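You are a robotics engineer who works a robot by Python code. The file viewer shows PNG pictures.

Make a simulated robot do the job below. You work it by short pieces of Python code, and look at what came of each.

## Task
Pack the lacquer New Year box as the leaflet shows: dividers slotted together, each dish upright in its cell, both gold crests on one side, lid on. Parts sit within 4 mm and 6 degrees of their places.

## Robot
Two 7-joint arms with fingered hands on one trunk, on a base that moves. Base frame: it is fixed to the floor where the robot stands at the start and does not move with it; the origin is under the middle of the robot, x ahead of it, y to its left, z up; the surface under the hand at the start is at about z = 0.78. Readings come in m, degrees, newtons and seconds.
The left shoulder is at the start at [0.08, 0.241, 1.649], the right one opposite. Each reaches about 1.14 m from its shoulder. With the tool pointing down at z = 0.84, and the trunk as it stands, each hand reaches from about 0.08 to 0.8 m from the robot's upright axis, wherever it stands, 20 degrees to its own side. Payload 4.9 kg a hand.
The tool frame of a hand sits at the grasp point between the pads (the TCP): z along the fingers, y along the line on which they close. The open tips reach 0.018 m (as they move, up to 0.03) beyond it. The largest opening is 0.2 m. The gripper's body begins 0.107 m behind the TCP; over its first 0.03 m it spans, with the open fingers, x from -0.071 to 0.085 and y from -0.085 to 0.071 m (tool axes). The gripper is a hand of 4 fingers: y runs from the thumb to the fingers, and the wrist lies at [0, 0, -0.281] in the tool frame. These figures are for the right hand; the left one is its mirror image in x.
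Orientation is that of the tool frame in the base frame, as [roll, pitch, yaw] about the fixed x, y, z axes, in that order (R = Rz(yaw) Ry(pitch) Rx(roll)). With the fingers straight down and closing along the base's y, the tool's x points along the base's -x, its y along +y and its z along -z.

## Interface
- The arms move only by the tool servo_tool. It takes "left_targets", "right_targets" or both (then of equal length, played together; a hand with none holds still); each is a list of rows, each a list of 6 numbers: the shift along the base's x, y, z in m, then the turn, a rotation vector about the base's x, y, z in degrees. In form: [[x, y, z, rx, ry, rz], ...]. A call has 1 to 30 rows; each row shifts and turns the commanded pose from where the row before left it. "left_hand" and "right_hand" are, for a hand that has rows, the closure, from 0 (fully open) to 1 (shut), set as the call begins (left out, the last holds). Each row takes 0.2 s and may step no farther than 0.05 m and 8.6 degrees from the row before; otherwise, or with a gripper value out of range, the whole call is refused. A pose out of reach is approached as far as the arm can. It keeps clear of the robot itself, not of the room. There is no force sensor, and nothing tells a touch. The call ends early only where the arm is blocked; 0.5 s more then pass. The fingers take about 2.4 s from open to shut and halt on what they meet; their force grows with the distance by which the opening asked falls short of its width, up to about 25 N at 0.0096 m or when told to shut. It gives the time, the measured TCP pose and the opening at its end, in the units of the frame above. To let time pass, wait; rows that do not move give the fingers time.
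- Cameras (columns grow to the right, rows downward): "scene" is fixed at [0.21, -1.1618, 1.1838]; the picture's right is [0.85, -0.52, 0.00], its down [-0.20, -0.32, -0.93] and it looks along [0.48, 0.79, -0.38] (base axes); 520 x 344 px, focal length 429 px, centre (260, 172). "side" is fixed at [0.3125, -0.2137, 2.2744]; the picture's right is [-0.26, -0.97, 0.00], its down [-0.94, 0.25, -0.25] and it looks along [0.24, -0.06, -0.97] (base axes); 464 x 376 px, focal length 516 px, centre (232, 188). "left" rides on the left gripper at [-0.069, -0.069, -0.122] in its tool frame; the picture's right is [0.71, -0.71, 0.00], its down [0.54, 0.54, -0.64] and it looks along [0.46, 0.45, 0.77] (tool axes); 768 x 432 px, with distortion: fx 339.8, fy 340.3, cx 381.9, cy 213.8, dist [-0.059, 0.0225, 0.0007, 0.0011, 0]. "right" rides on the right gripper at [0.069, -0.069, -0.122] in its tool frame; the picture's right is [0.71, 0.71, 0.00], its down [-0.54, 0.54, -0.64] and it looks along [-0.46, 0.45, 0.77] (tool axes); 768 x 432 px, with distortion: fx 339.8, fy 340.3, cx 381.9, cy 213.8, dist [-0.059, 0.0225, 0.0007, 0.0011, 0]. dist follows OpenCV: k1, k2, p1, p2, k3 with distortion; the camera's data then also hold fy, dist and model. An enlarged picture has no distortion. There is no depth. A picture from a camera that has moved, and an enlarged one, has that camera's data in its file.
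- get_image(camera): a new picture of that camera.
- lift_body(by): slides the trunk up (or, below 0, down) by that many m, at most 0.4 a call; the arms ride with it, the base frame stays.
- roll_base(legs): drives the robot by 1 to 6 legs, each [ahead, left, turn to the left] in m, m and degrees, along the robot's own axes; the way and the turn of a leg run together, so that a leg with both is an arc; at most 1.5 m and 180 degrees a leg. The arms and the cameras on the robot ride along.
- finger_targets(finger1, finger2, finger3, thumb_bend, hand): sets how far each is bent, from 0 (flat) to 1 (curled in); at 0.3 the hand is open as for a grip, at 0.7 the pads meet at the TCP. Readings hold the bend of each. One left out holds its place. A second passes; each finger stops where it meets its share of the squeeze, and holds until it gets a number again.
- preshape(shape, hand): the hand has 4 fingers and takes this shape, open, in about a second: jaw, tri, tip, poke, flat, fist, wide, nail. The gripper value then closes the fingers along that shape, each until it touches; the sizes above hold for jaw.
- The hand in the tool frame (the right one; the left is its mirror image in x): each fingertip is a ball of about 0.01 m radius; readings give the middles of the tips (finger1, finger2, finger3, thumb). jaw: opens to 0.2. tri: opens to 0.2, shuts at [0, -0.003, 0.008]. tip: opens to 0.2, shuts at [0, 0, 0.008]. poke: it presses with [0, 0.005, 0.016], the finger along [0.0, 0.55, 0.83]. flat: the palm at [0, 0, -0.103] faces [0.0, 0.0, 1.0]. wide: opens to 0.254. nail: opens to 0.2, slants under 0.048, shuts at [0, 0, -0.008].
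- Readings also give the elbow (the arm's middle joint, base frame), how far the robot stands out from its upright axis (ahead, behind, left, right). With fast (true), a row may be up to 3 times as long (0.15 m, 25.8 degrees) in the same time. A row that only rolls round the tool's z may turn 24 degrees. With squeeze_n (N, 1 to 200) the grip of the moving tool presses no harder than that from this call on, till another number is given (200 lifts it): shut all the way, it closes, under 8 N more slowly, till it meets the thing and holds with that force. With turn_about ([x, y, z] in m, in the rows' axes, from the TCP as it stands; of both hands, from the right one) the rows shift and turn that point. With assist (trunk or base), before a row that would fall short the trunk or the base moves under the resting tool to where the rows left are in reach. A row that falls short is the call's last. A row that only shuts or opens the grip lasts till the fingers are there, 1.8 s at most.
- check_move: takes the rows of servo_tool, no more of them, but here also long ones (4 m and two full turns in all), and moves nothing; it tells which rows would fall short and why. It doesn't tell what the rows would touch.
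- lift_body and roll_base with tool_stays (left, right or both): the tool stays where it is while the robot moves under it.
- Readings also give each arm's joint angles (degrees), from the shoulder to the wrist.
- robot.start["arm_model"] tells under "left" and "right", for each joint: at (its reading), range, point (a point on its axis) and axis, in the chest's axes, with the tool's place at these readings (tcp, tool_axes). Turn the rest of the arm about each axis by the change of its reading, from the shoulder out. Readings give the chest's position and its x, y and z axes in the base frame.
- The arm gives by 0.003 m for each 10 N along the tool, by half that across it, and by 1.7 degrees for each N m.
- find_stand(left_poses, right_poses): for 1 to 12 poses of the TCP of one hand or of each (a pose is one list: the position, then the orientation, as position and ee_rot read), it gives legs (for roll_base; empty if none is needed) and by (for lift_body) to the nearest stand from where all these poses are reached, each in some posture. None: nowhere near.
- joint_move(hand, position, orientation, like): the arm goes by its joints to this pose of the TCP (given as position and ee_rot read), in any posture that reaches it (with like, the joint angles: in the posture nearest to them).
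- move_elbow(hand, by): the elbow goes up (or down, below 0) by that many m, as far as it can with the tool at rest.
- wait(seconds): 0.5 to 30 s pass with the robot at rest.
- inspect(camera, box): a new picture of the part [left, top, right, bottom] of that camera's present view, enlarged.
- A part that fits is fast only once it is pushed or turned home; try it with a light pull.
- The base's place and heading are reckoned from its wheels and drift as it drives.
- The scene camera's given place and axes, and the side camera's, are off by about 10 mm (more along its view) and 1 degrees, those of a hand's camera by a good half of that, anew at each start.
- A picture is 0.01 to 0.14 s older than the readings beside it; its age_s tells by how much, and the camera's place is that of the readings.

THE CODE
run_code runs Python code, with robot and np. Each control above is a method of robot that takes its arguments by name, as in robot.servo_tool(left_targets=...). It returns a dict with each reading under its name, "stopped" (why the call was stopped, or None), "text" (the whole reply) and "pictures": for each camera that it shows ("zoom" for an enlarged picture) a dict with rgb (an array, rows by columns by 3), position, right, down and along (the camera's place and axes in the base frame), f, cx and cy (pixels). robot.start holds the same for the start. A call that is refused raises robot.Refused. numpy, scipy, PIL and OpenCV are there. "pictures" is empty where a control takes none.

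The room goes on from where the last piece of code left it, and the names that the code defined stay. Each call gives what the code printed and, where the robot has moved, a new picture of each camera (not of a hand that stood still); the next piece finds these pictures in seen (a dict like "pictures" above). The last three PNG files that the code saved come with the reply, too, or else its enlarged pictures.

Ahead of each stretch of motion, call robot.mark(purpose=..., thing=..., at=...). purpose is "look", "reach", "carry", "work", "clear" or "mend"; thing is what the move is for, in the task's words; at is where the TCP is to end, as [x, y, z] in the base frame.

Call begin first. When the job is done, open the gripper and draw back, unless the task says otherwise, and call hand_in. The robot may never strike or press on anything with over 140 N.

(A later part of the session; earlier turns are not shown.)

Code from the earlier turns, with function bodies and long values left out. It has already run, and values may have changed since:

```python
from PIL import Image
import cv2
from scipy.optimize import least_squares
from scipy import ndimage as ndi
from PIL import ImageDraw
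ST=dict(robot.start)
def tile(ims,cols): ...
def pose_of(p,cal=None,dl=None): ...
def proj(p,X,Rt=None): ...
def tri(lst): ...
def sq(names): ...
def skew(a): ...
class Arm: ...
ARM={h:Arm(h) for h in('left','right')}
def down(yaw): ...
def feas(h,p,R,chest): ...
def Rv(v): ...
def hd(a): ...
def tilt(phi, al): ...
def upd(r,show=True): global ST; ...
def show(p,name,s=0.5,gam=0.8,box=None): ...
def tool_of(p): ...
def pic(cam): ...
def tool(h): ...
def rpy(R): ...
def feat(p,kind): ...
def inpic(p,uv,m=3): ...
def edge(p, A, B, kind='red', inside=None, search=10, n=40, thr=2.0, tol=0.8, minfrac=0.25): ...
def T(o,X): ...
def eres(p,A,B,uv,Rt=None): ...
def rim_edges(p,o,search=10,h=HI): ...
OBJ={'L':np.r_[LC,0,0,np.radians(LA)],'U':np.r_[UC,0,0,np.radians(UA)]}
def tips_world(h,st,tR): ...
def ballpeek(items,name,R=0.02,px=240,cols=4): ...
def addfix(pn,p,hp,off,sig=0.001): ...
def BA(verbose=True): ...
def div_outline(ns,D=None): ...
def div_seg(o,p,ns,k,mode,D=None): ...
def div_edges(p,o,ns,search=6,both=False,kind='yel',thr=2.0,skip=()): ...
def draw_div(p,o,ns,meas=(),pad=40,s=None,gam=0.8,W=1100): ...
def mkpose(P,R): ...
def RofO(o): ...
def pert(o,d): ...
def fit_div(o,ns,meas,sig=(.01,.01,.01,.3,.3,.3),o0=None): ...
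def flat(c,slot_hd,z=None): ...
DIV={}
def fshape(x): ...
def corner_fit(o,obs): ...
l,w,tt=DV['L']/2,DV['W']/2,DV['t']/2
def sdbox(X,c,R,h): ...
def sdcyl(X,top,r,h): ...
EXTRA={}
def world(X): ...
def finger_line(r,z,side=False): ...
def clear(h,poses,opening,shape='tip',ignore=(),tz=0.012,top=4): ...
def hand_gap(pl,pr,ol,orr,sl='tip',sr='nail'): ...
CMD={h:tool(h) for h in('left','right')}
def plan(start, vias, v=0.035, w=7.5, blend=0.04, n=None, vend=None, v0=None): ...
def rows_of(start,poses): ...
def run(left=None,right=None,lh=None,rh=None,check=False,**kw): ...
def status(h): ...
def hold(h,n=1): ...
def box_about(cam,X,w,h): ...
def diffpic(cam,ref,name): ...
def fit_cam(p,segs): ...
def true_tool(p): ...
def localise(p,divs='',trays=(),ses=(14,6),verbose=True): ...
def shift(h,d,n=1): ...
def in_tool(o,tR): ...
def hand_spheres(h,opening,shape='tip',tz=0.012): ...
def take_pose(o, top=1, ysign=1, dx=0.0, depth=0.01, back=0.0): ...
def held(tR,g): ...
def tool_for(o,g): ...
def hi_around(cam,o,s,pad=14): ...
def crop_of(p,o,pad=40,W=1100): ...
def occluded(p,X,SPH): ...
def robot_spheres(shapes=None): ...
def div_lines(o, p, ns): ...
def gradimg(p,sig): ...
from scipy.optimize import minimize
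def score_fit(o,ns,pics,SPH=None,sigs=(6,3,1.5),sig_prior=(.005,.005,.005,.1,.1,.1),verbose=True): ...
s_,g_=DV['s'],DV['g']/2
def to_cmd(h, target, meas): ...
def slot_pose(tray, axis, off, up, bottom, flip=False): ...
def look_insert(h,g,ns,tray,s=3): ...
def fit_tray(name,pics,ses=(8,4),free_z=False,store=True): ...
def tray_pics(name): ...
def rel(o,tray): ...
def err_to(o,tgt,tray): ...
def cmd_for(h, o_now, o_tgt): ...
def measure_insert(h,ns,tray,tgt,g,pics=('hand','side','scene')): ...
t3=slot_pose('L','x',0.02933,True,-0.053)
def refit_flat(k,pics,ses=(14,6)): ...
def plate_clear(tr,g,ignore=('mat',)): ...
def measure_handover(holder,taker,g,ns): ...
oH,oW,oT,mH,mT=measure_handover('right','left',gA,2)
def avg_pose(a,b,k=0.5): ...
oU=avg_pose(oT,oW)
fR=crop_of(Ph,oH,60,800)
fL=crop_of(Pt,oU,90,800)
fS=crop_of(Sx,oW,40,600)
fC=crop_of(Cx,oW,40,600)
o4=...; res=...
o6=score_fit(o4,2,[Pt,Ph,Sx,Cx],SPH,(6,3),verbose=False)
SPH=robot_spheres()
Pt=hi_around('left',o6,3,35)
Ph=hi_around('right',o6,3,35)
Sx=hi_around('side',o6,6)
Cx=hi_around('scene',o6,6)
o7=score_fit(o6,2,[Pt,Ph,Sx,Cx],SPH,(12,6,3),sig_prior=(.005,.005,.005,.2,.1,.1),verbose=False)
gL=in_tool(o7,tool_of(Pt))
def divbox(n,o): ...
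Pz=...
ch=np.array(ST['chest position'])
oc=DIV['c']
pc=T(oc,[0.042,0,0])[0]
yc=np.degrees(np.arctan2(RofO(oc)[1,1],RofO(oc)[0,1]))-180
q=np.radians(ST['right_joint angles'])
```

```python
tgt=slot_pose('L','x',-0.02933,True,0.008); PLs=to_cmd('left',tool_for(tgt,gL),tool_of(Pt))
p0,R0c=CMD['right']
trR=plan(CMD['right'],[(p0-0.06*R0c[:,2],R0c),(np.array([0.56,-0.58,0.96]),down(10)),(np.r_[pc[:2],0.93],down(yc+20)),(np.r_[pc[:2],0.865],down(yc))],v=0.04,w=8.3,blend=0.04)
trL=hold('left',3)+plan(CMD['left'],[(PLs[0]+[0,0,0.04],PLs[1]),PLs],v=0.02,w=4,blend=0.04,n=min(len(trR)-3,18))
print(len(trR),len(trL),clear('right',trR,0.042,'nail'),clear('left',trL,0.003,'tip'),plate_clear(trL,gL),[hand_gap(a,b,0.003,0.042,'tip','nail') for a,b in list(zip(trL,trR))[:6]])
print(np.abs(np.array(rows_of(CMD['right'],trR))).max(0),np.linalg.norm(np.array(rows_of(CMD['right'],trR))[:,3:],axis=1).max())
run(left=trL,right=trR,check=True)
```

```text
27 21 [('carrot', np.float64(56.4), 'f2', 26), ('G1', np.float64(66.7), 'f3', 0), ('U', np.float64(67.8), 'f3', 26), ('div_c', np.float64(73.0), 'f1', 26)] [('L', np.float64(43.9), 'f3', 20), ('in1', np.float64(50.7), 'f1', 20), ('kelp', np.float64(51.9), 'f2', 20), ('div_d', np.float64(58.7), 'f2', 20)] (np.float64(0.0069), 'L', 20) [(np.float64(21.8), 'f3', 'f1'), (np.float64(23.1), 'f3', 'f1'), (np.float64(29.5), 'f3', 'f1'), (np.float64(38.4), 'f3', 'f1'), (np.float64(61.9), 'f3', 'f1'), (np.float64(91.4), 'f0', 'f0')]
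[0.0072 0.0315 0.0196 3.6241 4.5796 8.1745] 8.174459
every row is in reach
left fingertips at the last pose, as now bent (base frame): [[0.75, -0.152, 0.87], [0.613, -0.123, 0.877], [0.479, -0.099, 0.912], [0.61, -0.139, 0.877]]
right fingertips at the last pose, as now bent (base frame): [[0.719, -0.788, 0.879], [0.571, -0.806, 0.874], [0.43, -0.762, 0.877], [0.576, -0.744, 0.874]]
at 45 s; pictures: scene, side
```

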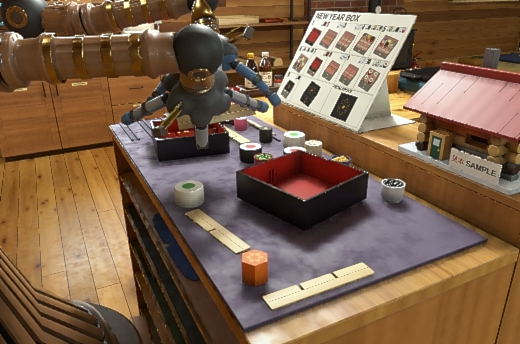

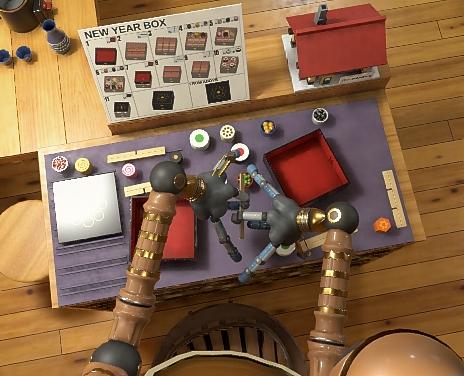

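```python
robot.mark(purpose='carry',thing='second divider',at=PLs[0].tolist())
r=run(left=trL,right=trR)
o,oA,oC,tl=measure_insert('left',2,'L',tgt,gL)
print(in_tool(oC,tl))
```

```text
left t=50.2 [ 0.6126 -0.1279  0.8828] err mm [0.3 0.2 1. ] deg [-0.14 -0.17 -0.16] open 0.1257 q [-14.9, 6.4, -1.1, 91.3, 22.0, -103.1, 100.4] chest z 1.5696
   tips [[-0.1401, 0.0002, -0.0104], [-0.0011, 0.0073, 0.0031], [0.1404, 0.0006, -0.0099], [0.0004, -0.0092, 0.0086]] [0.05, 0.72, 0.0, 0.7]
right t=50.2 [ 0.5725 -0.7762  0.8658] err mm [-1.3 -2.2  0.8] deg [ 0.01  0.21 -0.15] open 0.0422 q [26.0, 13.7, 24.0, 83.9, -5.6, -96.3, 45.2] chest z 1.5696
   tips [[0.1458, 0.0006, -0.0133], [0.0001, 0.0303, -0.0078], [-0.1443, 0.0, -0.0116], [0.0003, -0.0307, -0.0078]] [0.0, 0.67, 0.0, 0.57]
dl [-0.8  0.2 -0.5] [ 0.02  0.01 -0.09] n 2 res 0.12 0.2
rigid (array([ 1.34,  2.19, -0.61]), array([-0.04, -0.2 , -0.36]))
hand (array([ 0.66,  3.25, -2.9 ]), array([ 1.71,  0.62, -0.32]))
all (array([ 1.  ,  2.19, -0.86]), array([-1.19, -0.44, -0.54]))
(array([0.0003, 0.0025, 0.0147]), array([[-0.9862,  0.1544,  0.0591],
       [-0.1076, -0.3277, -0.9386],
       [-0.1256, -0.9321,  0.3398]]))
at 50 s; pictures: scene, right, left, side, z1.png, z2.png
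```

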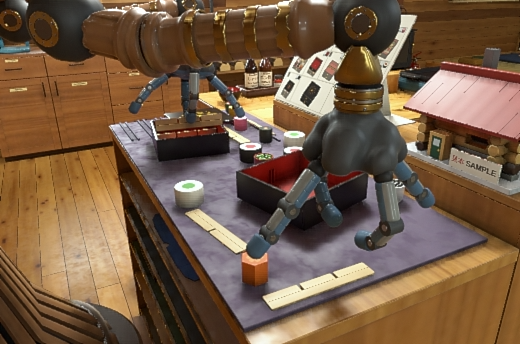

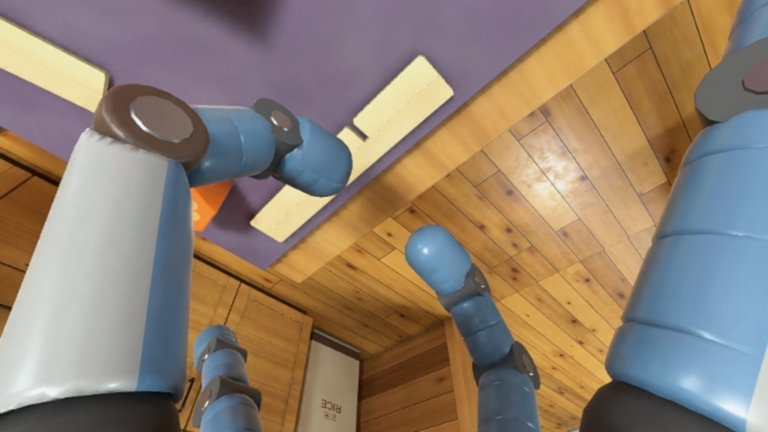

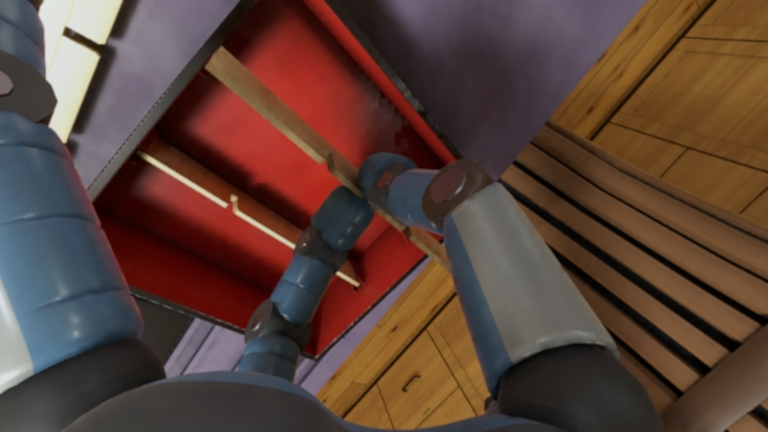

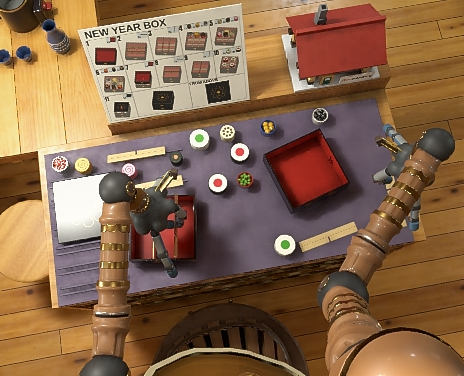

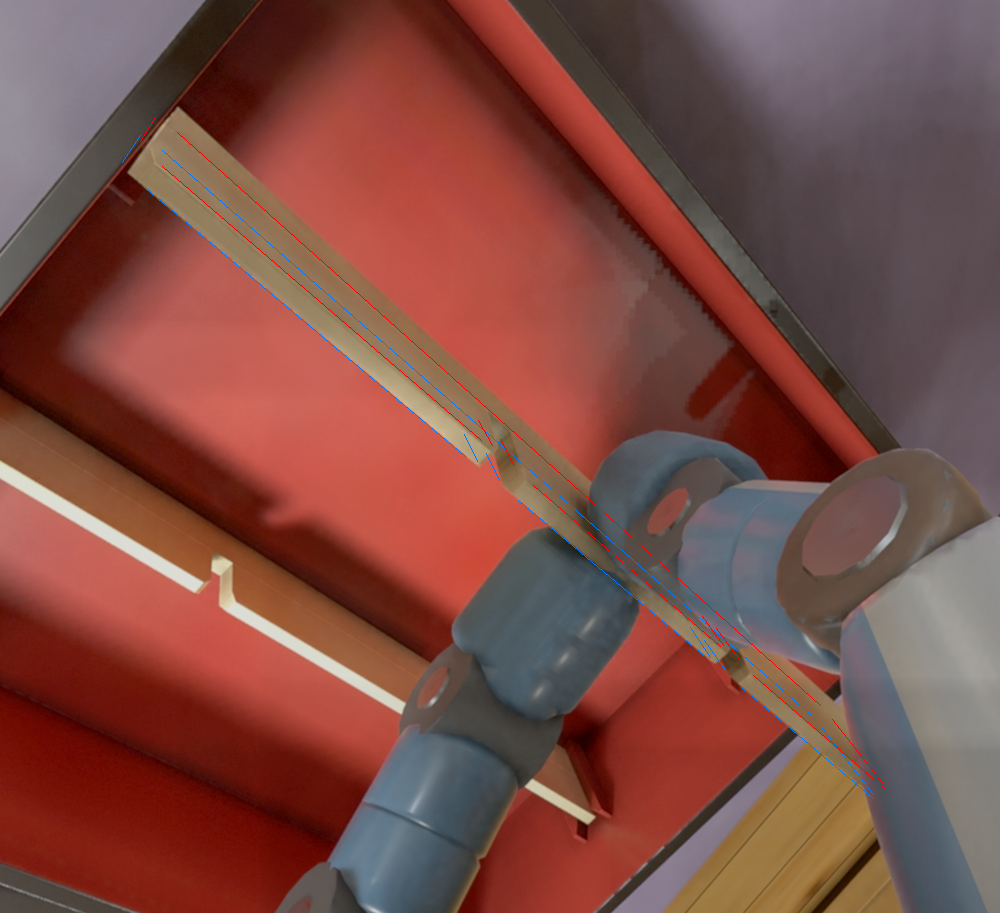

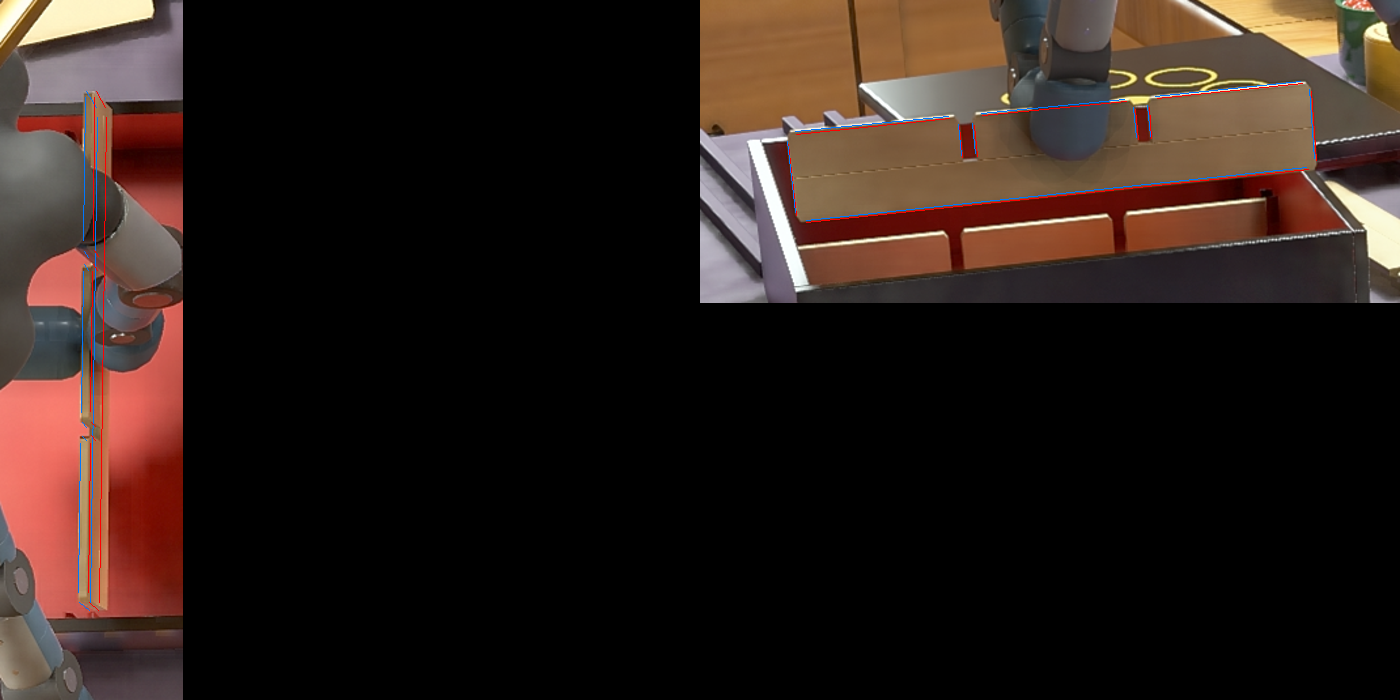

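```python
o_,P,Sx,Cx=look_insert('left',gL,2,'L'); SPH=robot_spheres()
best=[]
for a in(-8,-5,-2,0):
    oo=score_fit(pert(oC,np.r_[0,0,-0.0007,np.radians(-a),0,0]*[1,1,-1,1,1,1]),2,[Sx,Cx],SPH,(2,1.2),verbose=True); print(a,err_to(oo,tgt,'L')); best.append(oo)
St,Ct=tray_pics('L'); fit_tray('L',[St,Ct],store=False)
tile([draw_div(Sx,oo,2,[],pad=25,W=1100) for oo in best],4).save('z1.png')
```

```text
2 -170.1 -170.3 [-0.4784 -0.0082 -0.0405] [-1.6028  0.1208 -0.3371]
1.2 -151.9 -172.9 [-0.5141  0.6613  1.5567] [-7.7096  0.5441 -0.3054]
-8 (array([ 0.46, -0.13, -0.38]), array([-0.9 , -0.17,  0.03]))
2 -185.3 -185.4 [-0.4824  0.6637  1.6403] [-4.6116  0.4356 -0.137 ]
1.2 -183.6 -183.6 [-0.5175  0.7481  1.6437] [-4.9371  0.2463 -0.1303]
-5 (array([ 0.46, -0.2 , -0.22]), array([-1.13, -0.32, -0.28]))
2 -180.9 -189.5 [-0.5189  0.5225  1.5611] [-1.738   0.3409 -0.0843]
1.2 -183.3 -183.3 [-0.5225  0.6662  1.6734] [-1.9296  0.2479 -0.1286]
-2 (array([ 0.45, -0.19, -0.21]), array([-1.12, -0.32, -0.29]))
2 -192.0 -200.7 [-0.0674  0.1995  0.266 ] [-4.972   0.305   0.0503]
1.2 -191.9 -192.2 [-0.2018  0.3658  0.4348] [-5.1344  0.1466 -0.0536]
0 (array([ 0.79,  1.06, -0.47]), array([-6.32, -0.36, -0.41]))
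tray L moved mm [-0.18 -1.49 -0.  ] deg 0.29 n 5 res 0.24 0.4
at 50 s; pictures: z1.png
```

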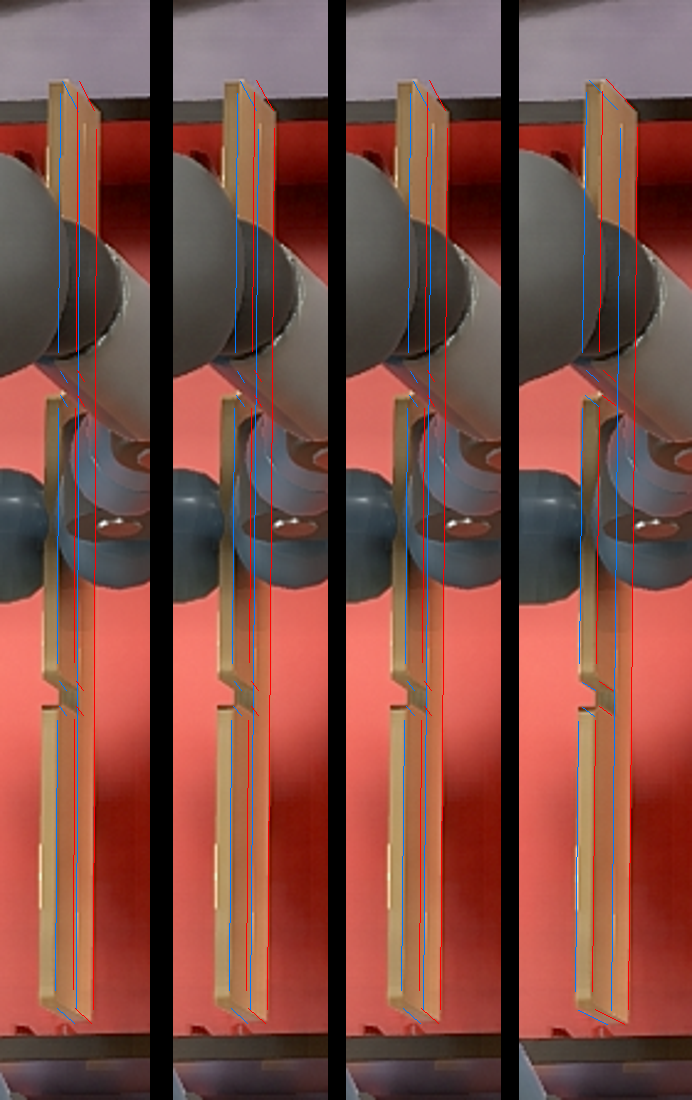

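```python
fit_tray('L',[St,Ct]); oC=best[3]
tl=localise(P,trays=['L'],ses=(20,8,4)); gL=in_tool(oC,tl); print(gL)
t1=slot_pose('L','x',-0.02933,True,0.004); t2=slot_pose('L','x',-0.02933,True,-0.016); print(err_to(oC,t1,'L'))
c1,c2=cmd_for('left',oC,t1),cmd_for('left',oC,t2)
robot.mark(purpose='work',thing='second divider',at=(c2[0]-[0,0,0.036]).tolist())
r=run(left=plan(CMD['left'],[c1,c2],v=0.006,w=2.5,blend=0.001,v0=0.002,vend=0.001))
o,oA,oC,tl=measure_insert('left',2,'L',t2,gL)
```

```text
tray L moved mm [-0.18 -1.49 -0.  ] deg 0.29 n 5 res 0.24 0.4
dl [-0.4  0.1 -0.4] [ 0.03 -0.01  0.15] n 2 res 0.12 0.2
(array([0.0009, 0.0018, 0.0147]), array([[-0.9863,  0.1471,  0.0744],
       [-0.1088, -0.2423, -0.9641],
       [-0.1238, -0.959 ,  0.255 ]]))
(array([0.47, 2.55, 3.53]), array([-6.33, -0.35, -0.7 ]))
left t=51.9 [ 0.6098 -0.1325  0.8587] err mm [-1.2 -0.5  0.1] deg [-0.01  0.09  0.21] open 0.1257 q [-16.9, 6.7, -3.1, 88.9, 16.1, -100.8, 104.2] chest z 1.5696
   tips [[-0.1401, 0.0002, -0.0104], [-0.0009, 0.0079, 0.0028], [0.1404, 0.0006, -0.0099], [0.0004, -0.0092, 0.0086]] [0.05, 0.72, 0.0, 0.7]
dl [ 0.4 -0.1 -0.1] [ 0.03 -0.03  0.19] n 2 res 0.14 0.2
rigid (array([-0.41, -1.04, -0.64]), array([0.07, 0.27, 0.43]))
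hand (array([-0.81, -1.85,  0.04]), array([-0.02,  1.33,  0.76]))
all (array([-0.98, -0.94,  0.37]), array([4.85, 0.82, 0.95]))
at 52 s; pictures: scene, left, side, z1.png, z2.png
```

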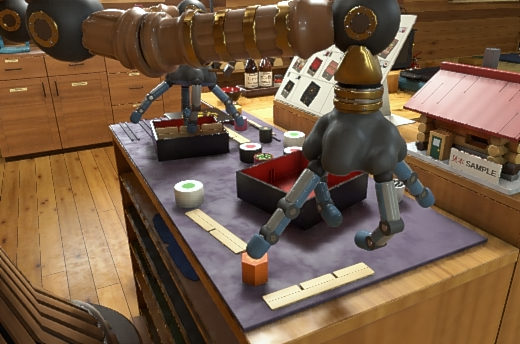

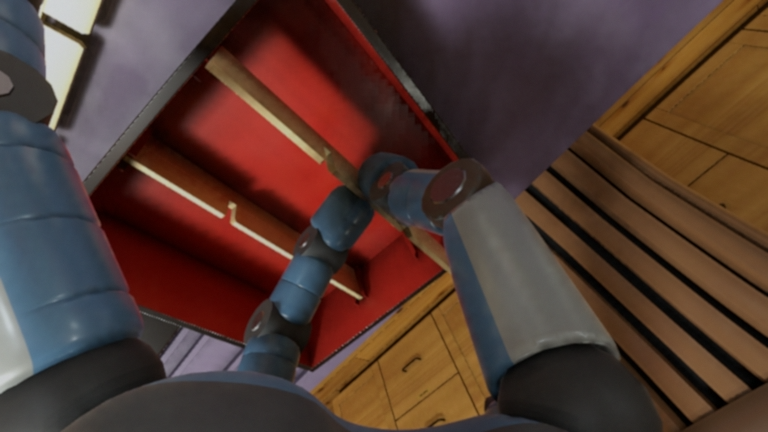

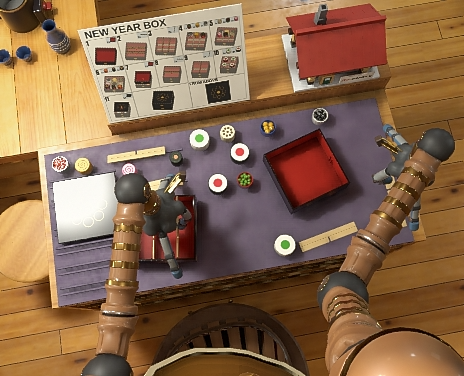

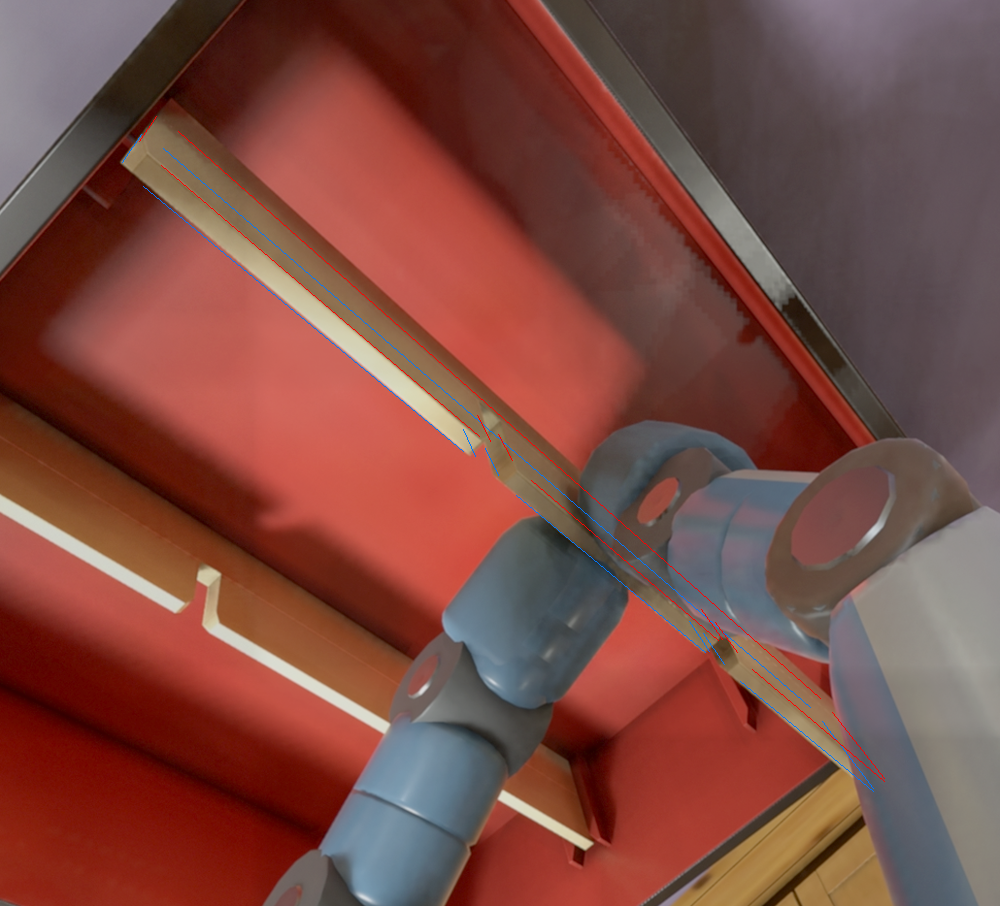

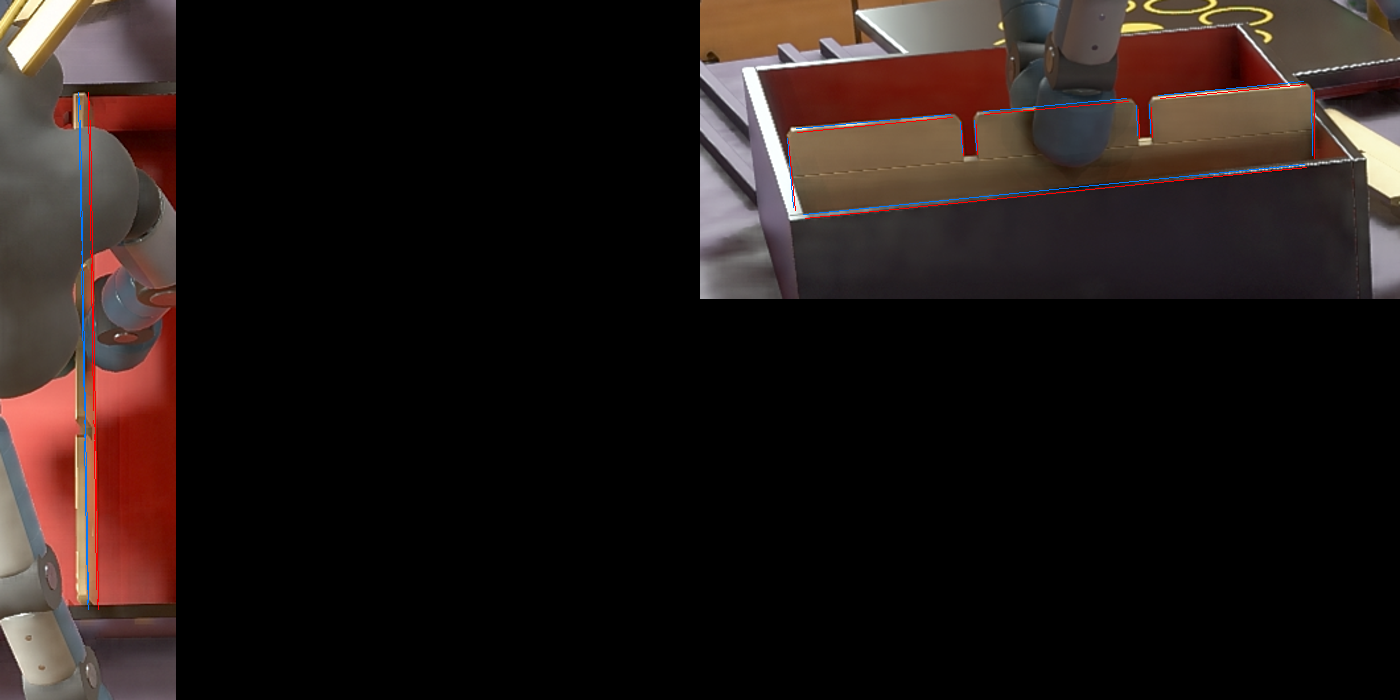

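```python
def tray_hides(p,X,tray):
    o=OBJ[tray]; R=RofO(o); c=(pose_of(p)[1]-o[:3])@R; Y=(X-o[:3])@R
    k=np.clip((0.0005-Y[:,2])/(c[2]-Y[:,2]),0,1); Z=Y+(c-Y)*k[:,None]
    return (Y[:,2]<0)&(np.abs(Z[:,:2]).max(1)>0.0872)
def score_fit(o,ns,pics,SPH=None,sigs=(6,3,1.5),sig_prior=(.005,.005,.005,.1,.1,.1),verbose=False,tray=None,starts=None):
    o0=o.copy(); sc=np.array([.001]*3+[.04,.012,.012])
    def prep(oo,sg):
        data=[]
        for p in pics:
            Xs=[];Ds=[];Ws=[]; Rt=pose_of(p)
            for k,mode,wt in div_lines(oo,p,ns):
                A,B=div_seg(oo,p,ns,k,mode); L=np.linalg.norm(B-A); n=max(8,int(L/0.002)); X=A+(B-A)*np.linspace(0,1,n)[:,None]
                Xw=T(oo,X); ok=~occluded(p,Xw,SPH)&inpic(p,proj(p,Xw),8)&((Xw-Rt[1])@Rt[0][:,2]>0.02)
                if tray: ok&=~tray_hides(p,Xw,tray)
                Xs.append(X[ok]);Ds.append(np.tile((B-A)/L,(ok.sum(),1)));Ws.append(np.full(ok.sum(),wt))
            X=np.vstack(Xs)
            if len(X)==0: continue
            D=np.vstack(Ds); d=proj(p,T(oo,X+D*0.001))-proj(p,T(oo,X)); d/=np.linalg.norm(d,axis=1)[:,None]
            data.append((p,Rt,X,np.c_[d[:,1]**2,-2*d[:,0]*d[:,1],d[:,0]**2],np.concatenate(Ws),[np.ascontiguousarray(gradimg(p,sg*p.get('blur',1.))[...,i]) for i in range(3)]))
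        return data
    R0_=RofO(o0)
    def f(x,data):
        d=x*sc; Ro=R0_@cv2.Rodrigues(d[3:].copy())[0]; c=o0[:3]+R0_@d[:3]; s=0
        for p,Rt,X,N,Wt,G in data:
            uv=(proj(p,X@Ro.T+c,Rt)-0.5); co=[uv[:,1],uv[:,0]]; g=np.stack([ndi.map_coordinates(G[i],co,order=1) for i in range(3)],1)
            gn=np.sqrt(np.maximum((g*N).sum(1),0)); ga=np.sqrt(np.maximum(g[:,0]+g[:,2]-gn**2,0)); v=np.maximum(gn-ga,0)
            s+=(Wt*v/(v+12)).sum()*p.get('wt',1.)
        return -s+0.5*((d/np.array(sig_prior))**2).sum()
    D={sg:prep(o0,sg) for sg in sigs}; res=[]
    for st in (starts or [np.zeros(6)]):
        x=np.array(st,float)/sc
        for sg in sigs:
            r=minimize(f,x,args=(D[sg],),method='Nelder-Mead',options=dict(initial_simplex=np.vstack([x,x+np.eye(6)*0.25*sg]),xatol=0.01,fatol=0.01,maxfev=900)); x=r.x
        r=minimize(f,x,args=(D[sg],),method='Nelder-Mead',options=dict(initial_simplex=np.vstack([x,x-np.eye(6)*0.3]),xatol=0.01,fatol=0.01,maxfev=900))
        res.append((r.fun,r.x))
    res.sort(key=lambda a:a[0])
    if verbose:
        for fv,x in res[:4]: print(round(fv,1),((x*sc)[:3]*1000).round(1),np.degrees((x*sc)[3:]).round(1))
    return pert(o0,res[0][1]*sc)
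STARTS=[np.r_[0,0,dz,np.radians(a),0,0] for dz in(-.002,0,.002) for a in(-5,0,5)]
o_,P,Sx,Cx=look_insert('left',gL,2,'L'); tl=localise(P,trays=['L'],ses=(20,8,4)); SPH=robot_spheres()
oF=score_fit(o,2,[Sx,Cx],SPH,(3,1.5),verbose=True,tray='L',starts=STARTS); print(err_to(oF,t2,'L'))
oA=score_fit(o,2,[P],SPH,(5,2),verbose=True,tray='L',starts=STARTS); print(err_to(oA,t2,'L'))
tile([draw_div(Sx,oF,2,[],pad=60,W=1100),draw_div(P,oA,2,[],pad=60,W=900)],2).save('z1.png')
```

```text
dl [ 0.5 -0.1 -0.1] [ 0.04 -0.03  0.21] n 2 res 0.15 0.2
-167.3 [-0.5  0.7 -1.1] [-0.3 -0.1 -0.4]
-167.3 [-0.4  0.8 -1.1] [-0.3 -0.1 -0.4]
-167.3 [-0.5  0.7 -1.1] [-0.3 -0.1 -0.4]
-167.3 [-0.5  0.7 -1.1] [-0.3 -0.1 -0.4]
(array([-0.88,  0.03,  0.08]), array([-0.23,  0.69,  0.36]))
-82.5 [-0.5  0.5  0.8] [-0.2  0.4 -1.1]
-82.5 [-0.5  0.5  0.8] [-0.2  0.4 -1.1]
-82.0 [-0.4 -0.5  0.5] [-0.2  0.2 -0.4]
-82.0 [-0.4 -0.5  0.5] [-0.2  0.2 -0.4]
(array([-0.9 , -1.81, -0.14]), array([-0.12,  1.4 ,  0.81]))
at 52 s; pictures: z1.png
```

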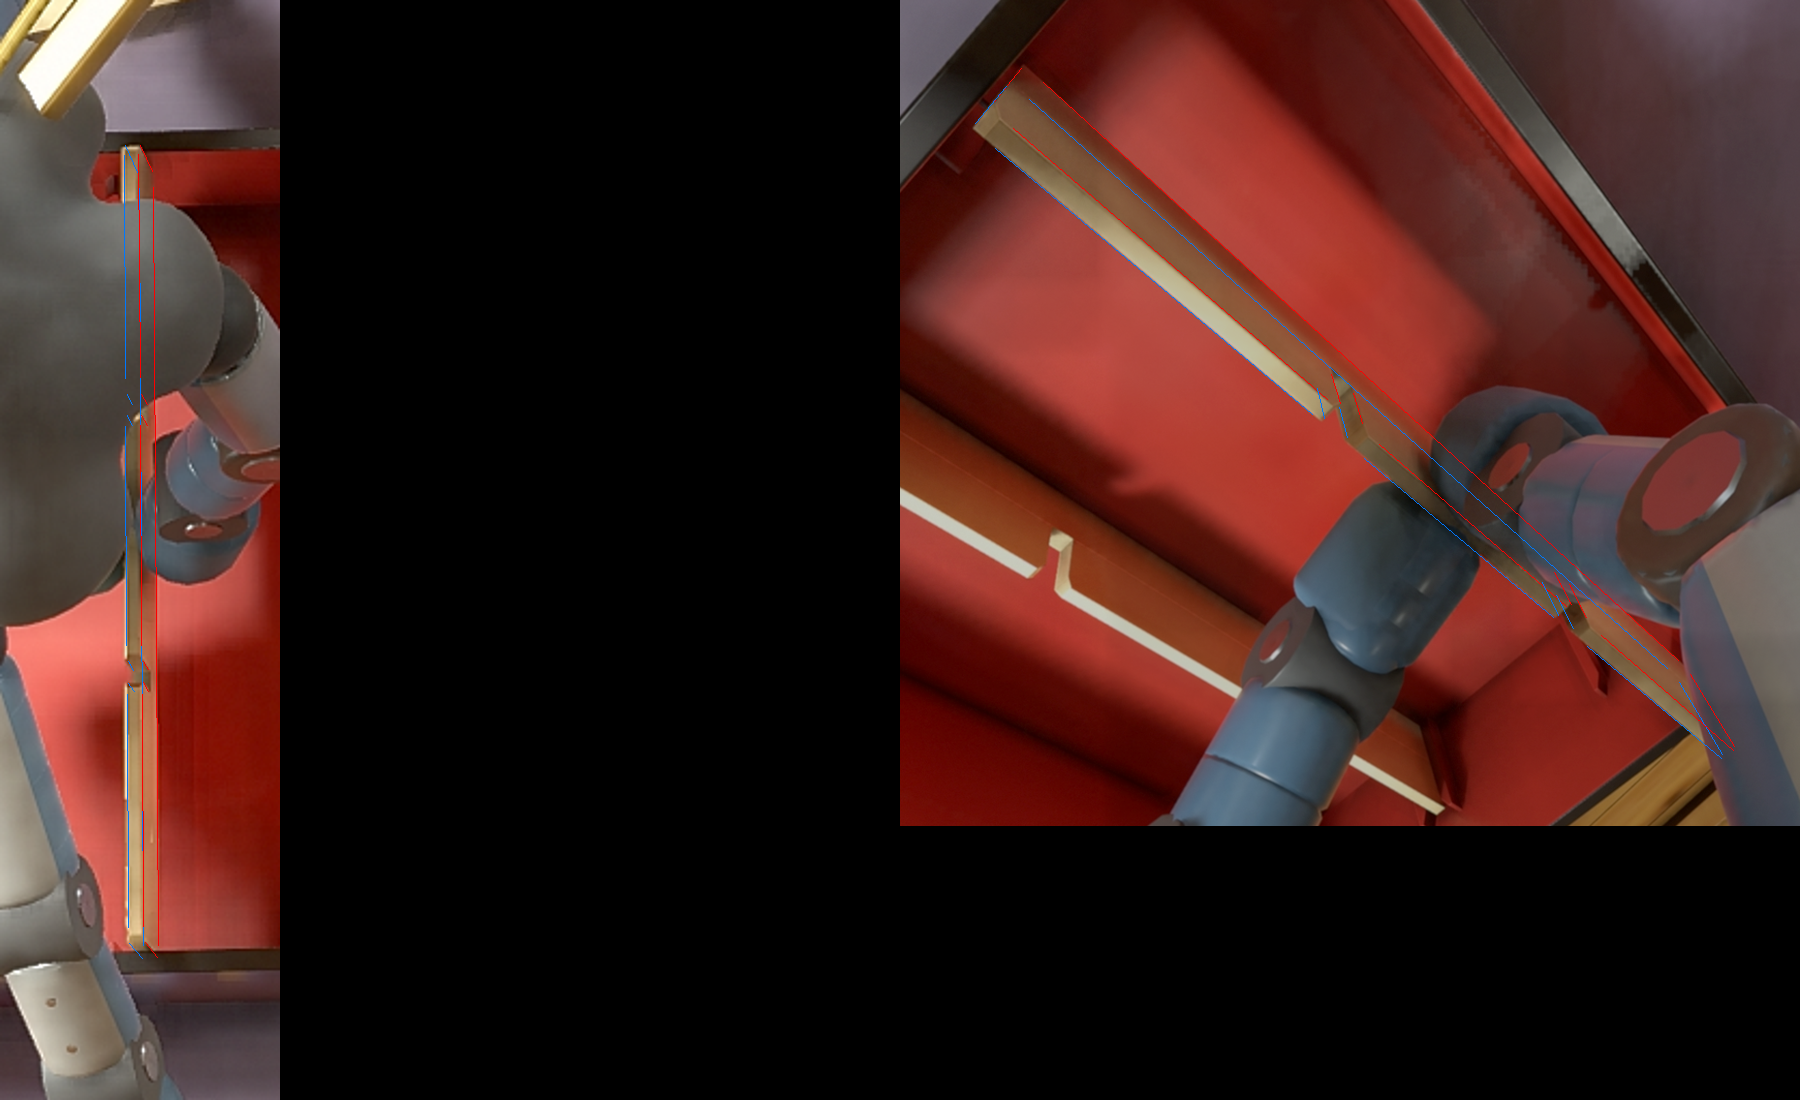

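```python
oM=avg_pose(oF,o,0.3); gL=in_tool(oF,tl)
t1=slot_pose('L','x',-0.02933,True,-0.019); t3b=slot_pose('L','x',-0.02933,True,-0.0518)
tr=plan(CMD['left'],[cmd_for('left',oM,t1),cmd_for('left',oM,t3b)],v=0.006,w=2,blend=0.001,v0=0.002,vend=0.001)
print(clear('left',tr,0.0,'tip',tz=0.005))
r=run(left=tr)
o_,P,Sx,Cx=look_insert('left',gL,2,'L'); SPH=robot_spheres()
St,Ct=tray_pics('L'); fit_tray('L',[St,Ct])
oF=score_fit(t3b,2,[Sx,Cx],SPH,(3,1.5),verbose=True,tray='L',starts=STARTS[3:6]); print(err_to(oF,t3b,'L'))
tile([draw_div(Sx,oF,2,[],pad=60,W=900),draw_div(P,oF,2,[],pad=100,W=1000,gam=0.6)],2).save('z1.png')
```

```text
[('div_d', np.float64(1.8), 'f2', 6), ('L', np.float64(11.2), 'f1', 6), ('mat', np.float64(12.8), 'f2', 6), ('in1', np.float64(19.6), 'f1', 6)]
left t=53.6 [ 0.6103 -0.1326  0.8239] err mm [-1.3 -0.8  0.9] deg [-0.2   0.28  0.07] open 0.1257 q [-16.8, 6.9, -3.1, 83.8, 16.0, -95.9, 102.2] chest z 1.5696
   tips [[-0.1401, 0.0002, -0.0104], [-0.0009, 0.0079, 0.0028], [0.1404, 0.0006, -0.0099], [0.0004, -0.0092, 0.0086]] [0.05, 0.72, 0.0, 0.7]
tray L moved mm [ 2.8  12.67 -0.  ] deg -0.08 n 7 res 0.45 2.5
-57.6 [ 0.6 -0.4  1.3] [ 5.  -0.1  1.9]
-56.0 [ 0.9 -0.5 -0.3] [-0.9 -0.2  1. ]
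-55.7 [-1.5 -0.9 -0.7] [-1.   0.3  0.9]
(array([ 0.56, -1.32, -0.36]), array([ 5.04, -1.86, -0.13]))
at 54 s; pictures: scene, left, side, z1.png
```

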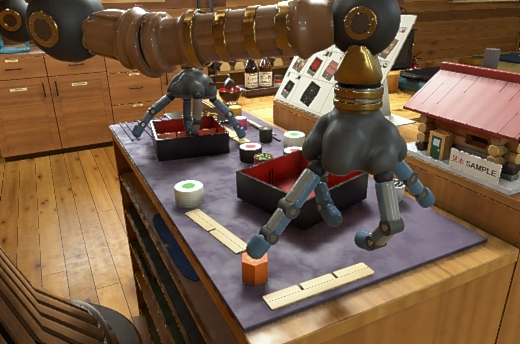

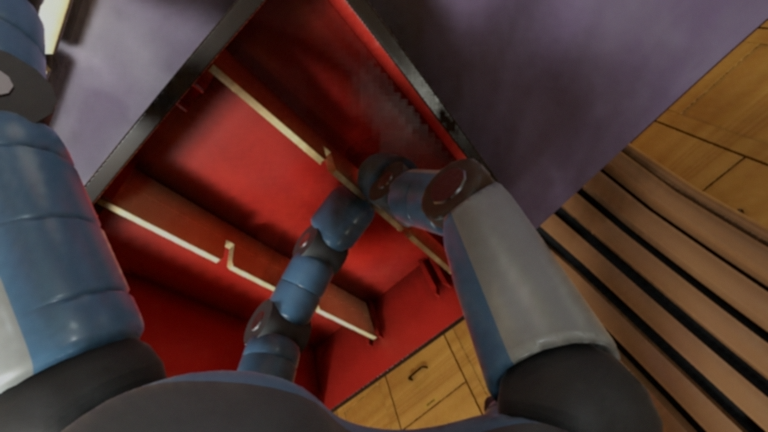

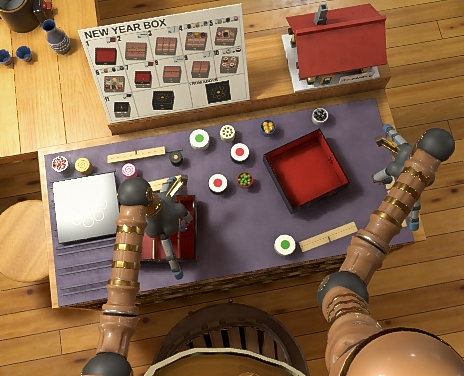

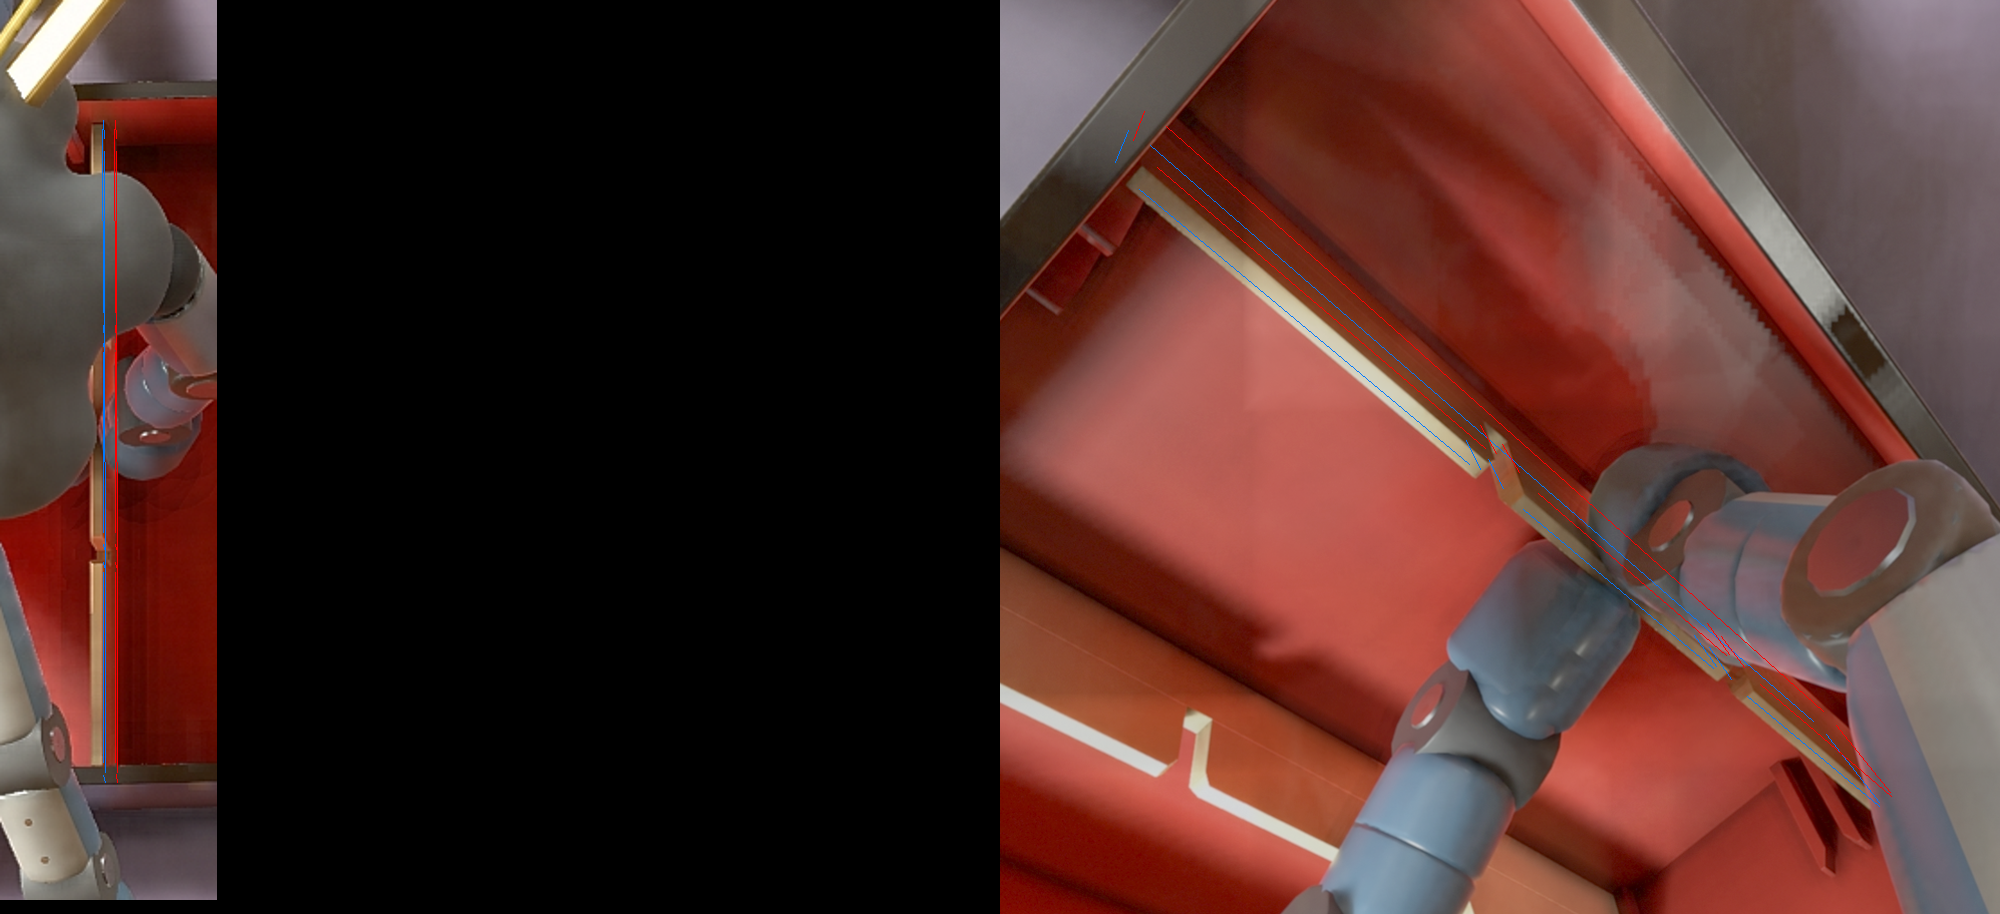

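```python
def fit_tray(name,pics,ses=(30,10,4),free_z=False,store=True):
    o=OBJ[name].copy()
    for se in ses:
        E=[(p,A,B,uv) for p in pics for A,B,uv in rim_edges(p,o,se if p['cam']!='scene' else min(se,12),0.088) if se<20 or p['cam']!='scene']
        def f(d):
            oo=o+np.r_[d[0],d[1],d[2],0,0,d[3]]
            return np.concatenate([eres(p,T(oo,A)[0],T(oo,B)[0],uv) for p,A,B,uv in E]+[d/np.array([.02,.02,.01 if free_z else .0001,.2])])
        s=least_squares(f,np.zeros(4),x_scale=[.001,.001,.001,.01],loss='soft_l1'); o=o+np.r_[s.x[:3],0,0,s.x[3]]
    nm=lambda A,B:('+x' if (A+B)[0]>.1 else '-x' if (A+B)[0]<-.1 else '+y' if (A+B)[1]>0 else '-y')
    print('tray',name,o[:3],'moved mm',((o[:3]-OBJ[name][:3])*1000).round(2),'deg',np.degrees(o[5]-OBJ[name][5]).round(2),[(p['cam'][:2]+nm(A,B),float(np.abs(eres(p,T(o,A)[0],T(o,B)[0],uv)).max().round(1))) for p,A,B,uv in E])
    if store: OBJ[name]=o
    return o
def draw_tray(p,name,W=700,gam=0.65,extra=()):
    o=OBJ[name]; c=np.array([[1,1,0],[1,-1,0],[-1,-1,0],[-1,1,0],[1,1,0]])*0.088
    s=W/p['rgb'].shape[1]; im=Image.fromarray((255*(p['rgb']/255.)**gam).astype(np.uint8)).resize((W,int(p['rgb'].shape[0]*s)),Image.BICUBIC); d=ImageDraw.Draw(im)
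    X=np.vstack([c[i]+(c[i+1]-c[i])*np.linspace(0,1,30)[:,None] for i in range(4)])
    for u,v in proj(p,T(o,X))*s: d.ellipse([u-1,v-1,u+1,v+1],fill=(0,255,255))
    for Xw in extra:
        for u,v in proj(p,Xw)*s: d.ellipse([u-1,v-1,u+1,v+1],fill=(0,255,0))
    return im
fit_tray('L',[St,Ct])
tl=localise(P,trays=['L'],ses=(20,8,4))
oN=held(tl,gL); oA=score_fit(oN,2,[P,Sx,Cx],SPH,(4,2),verbose=True,tray='L',starts=STARTS[3:6]); print(err_to(oN,slot_pose('L','x',-0.02933,True,-0.053),'L'),err_to(oA,slot_pose('L','x',-0.02933,True,-0.053),'L'))
tile([draw_tray(St,'L'),draw_tray(Ct,'L'),draw_tray(P,'L'),draw_div(P,oA,2,[],pad=60,W=700)],2).save('z1.png')
```

```text
tray L [ 0.6172 -0.0921  0.8457] moved mm [ 0.12 -0.03 -0.01] deg -0.07 [('si+x', 1.7), ('si-y', 0.1), ('si-x', 0.6), ('sc+x', 0.4), ('sc-y', 0.6), ('sc-x', 0.1), ('sc+y', 0.6)]
dl [ 0.9  1.2 -0.1] [ 0.05 -0.04 -0.03] n 3 res 0.15 0.3
-136.2 [ 0.4 -0.9  1.6] [0.1 0.1 0.9]
-131.3 [-3.7 -5.1 -0.8] [ 5.1  0.8 -2.2]
-85.2 [ 0.3 -0.2  0.3] [-5.6  0.2  0.3]
(array([  0.25, -11.16,   2.27]), array([-0.29,  0.26, -0.25])) (array([  0.68, -12.8 ,   1.38]), array([-0.18, -0.63, -0.19]))
at 54 s; pictures: z1.png
```

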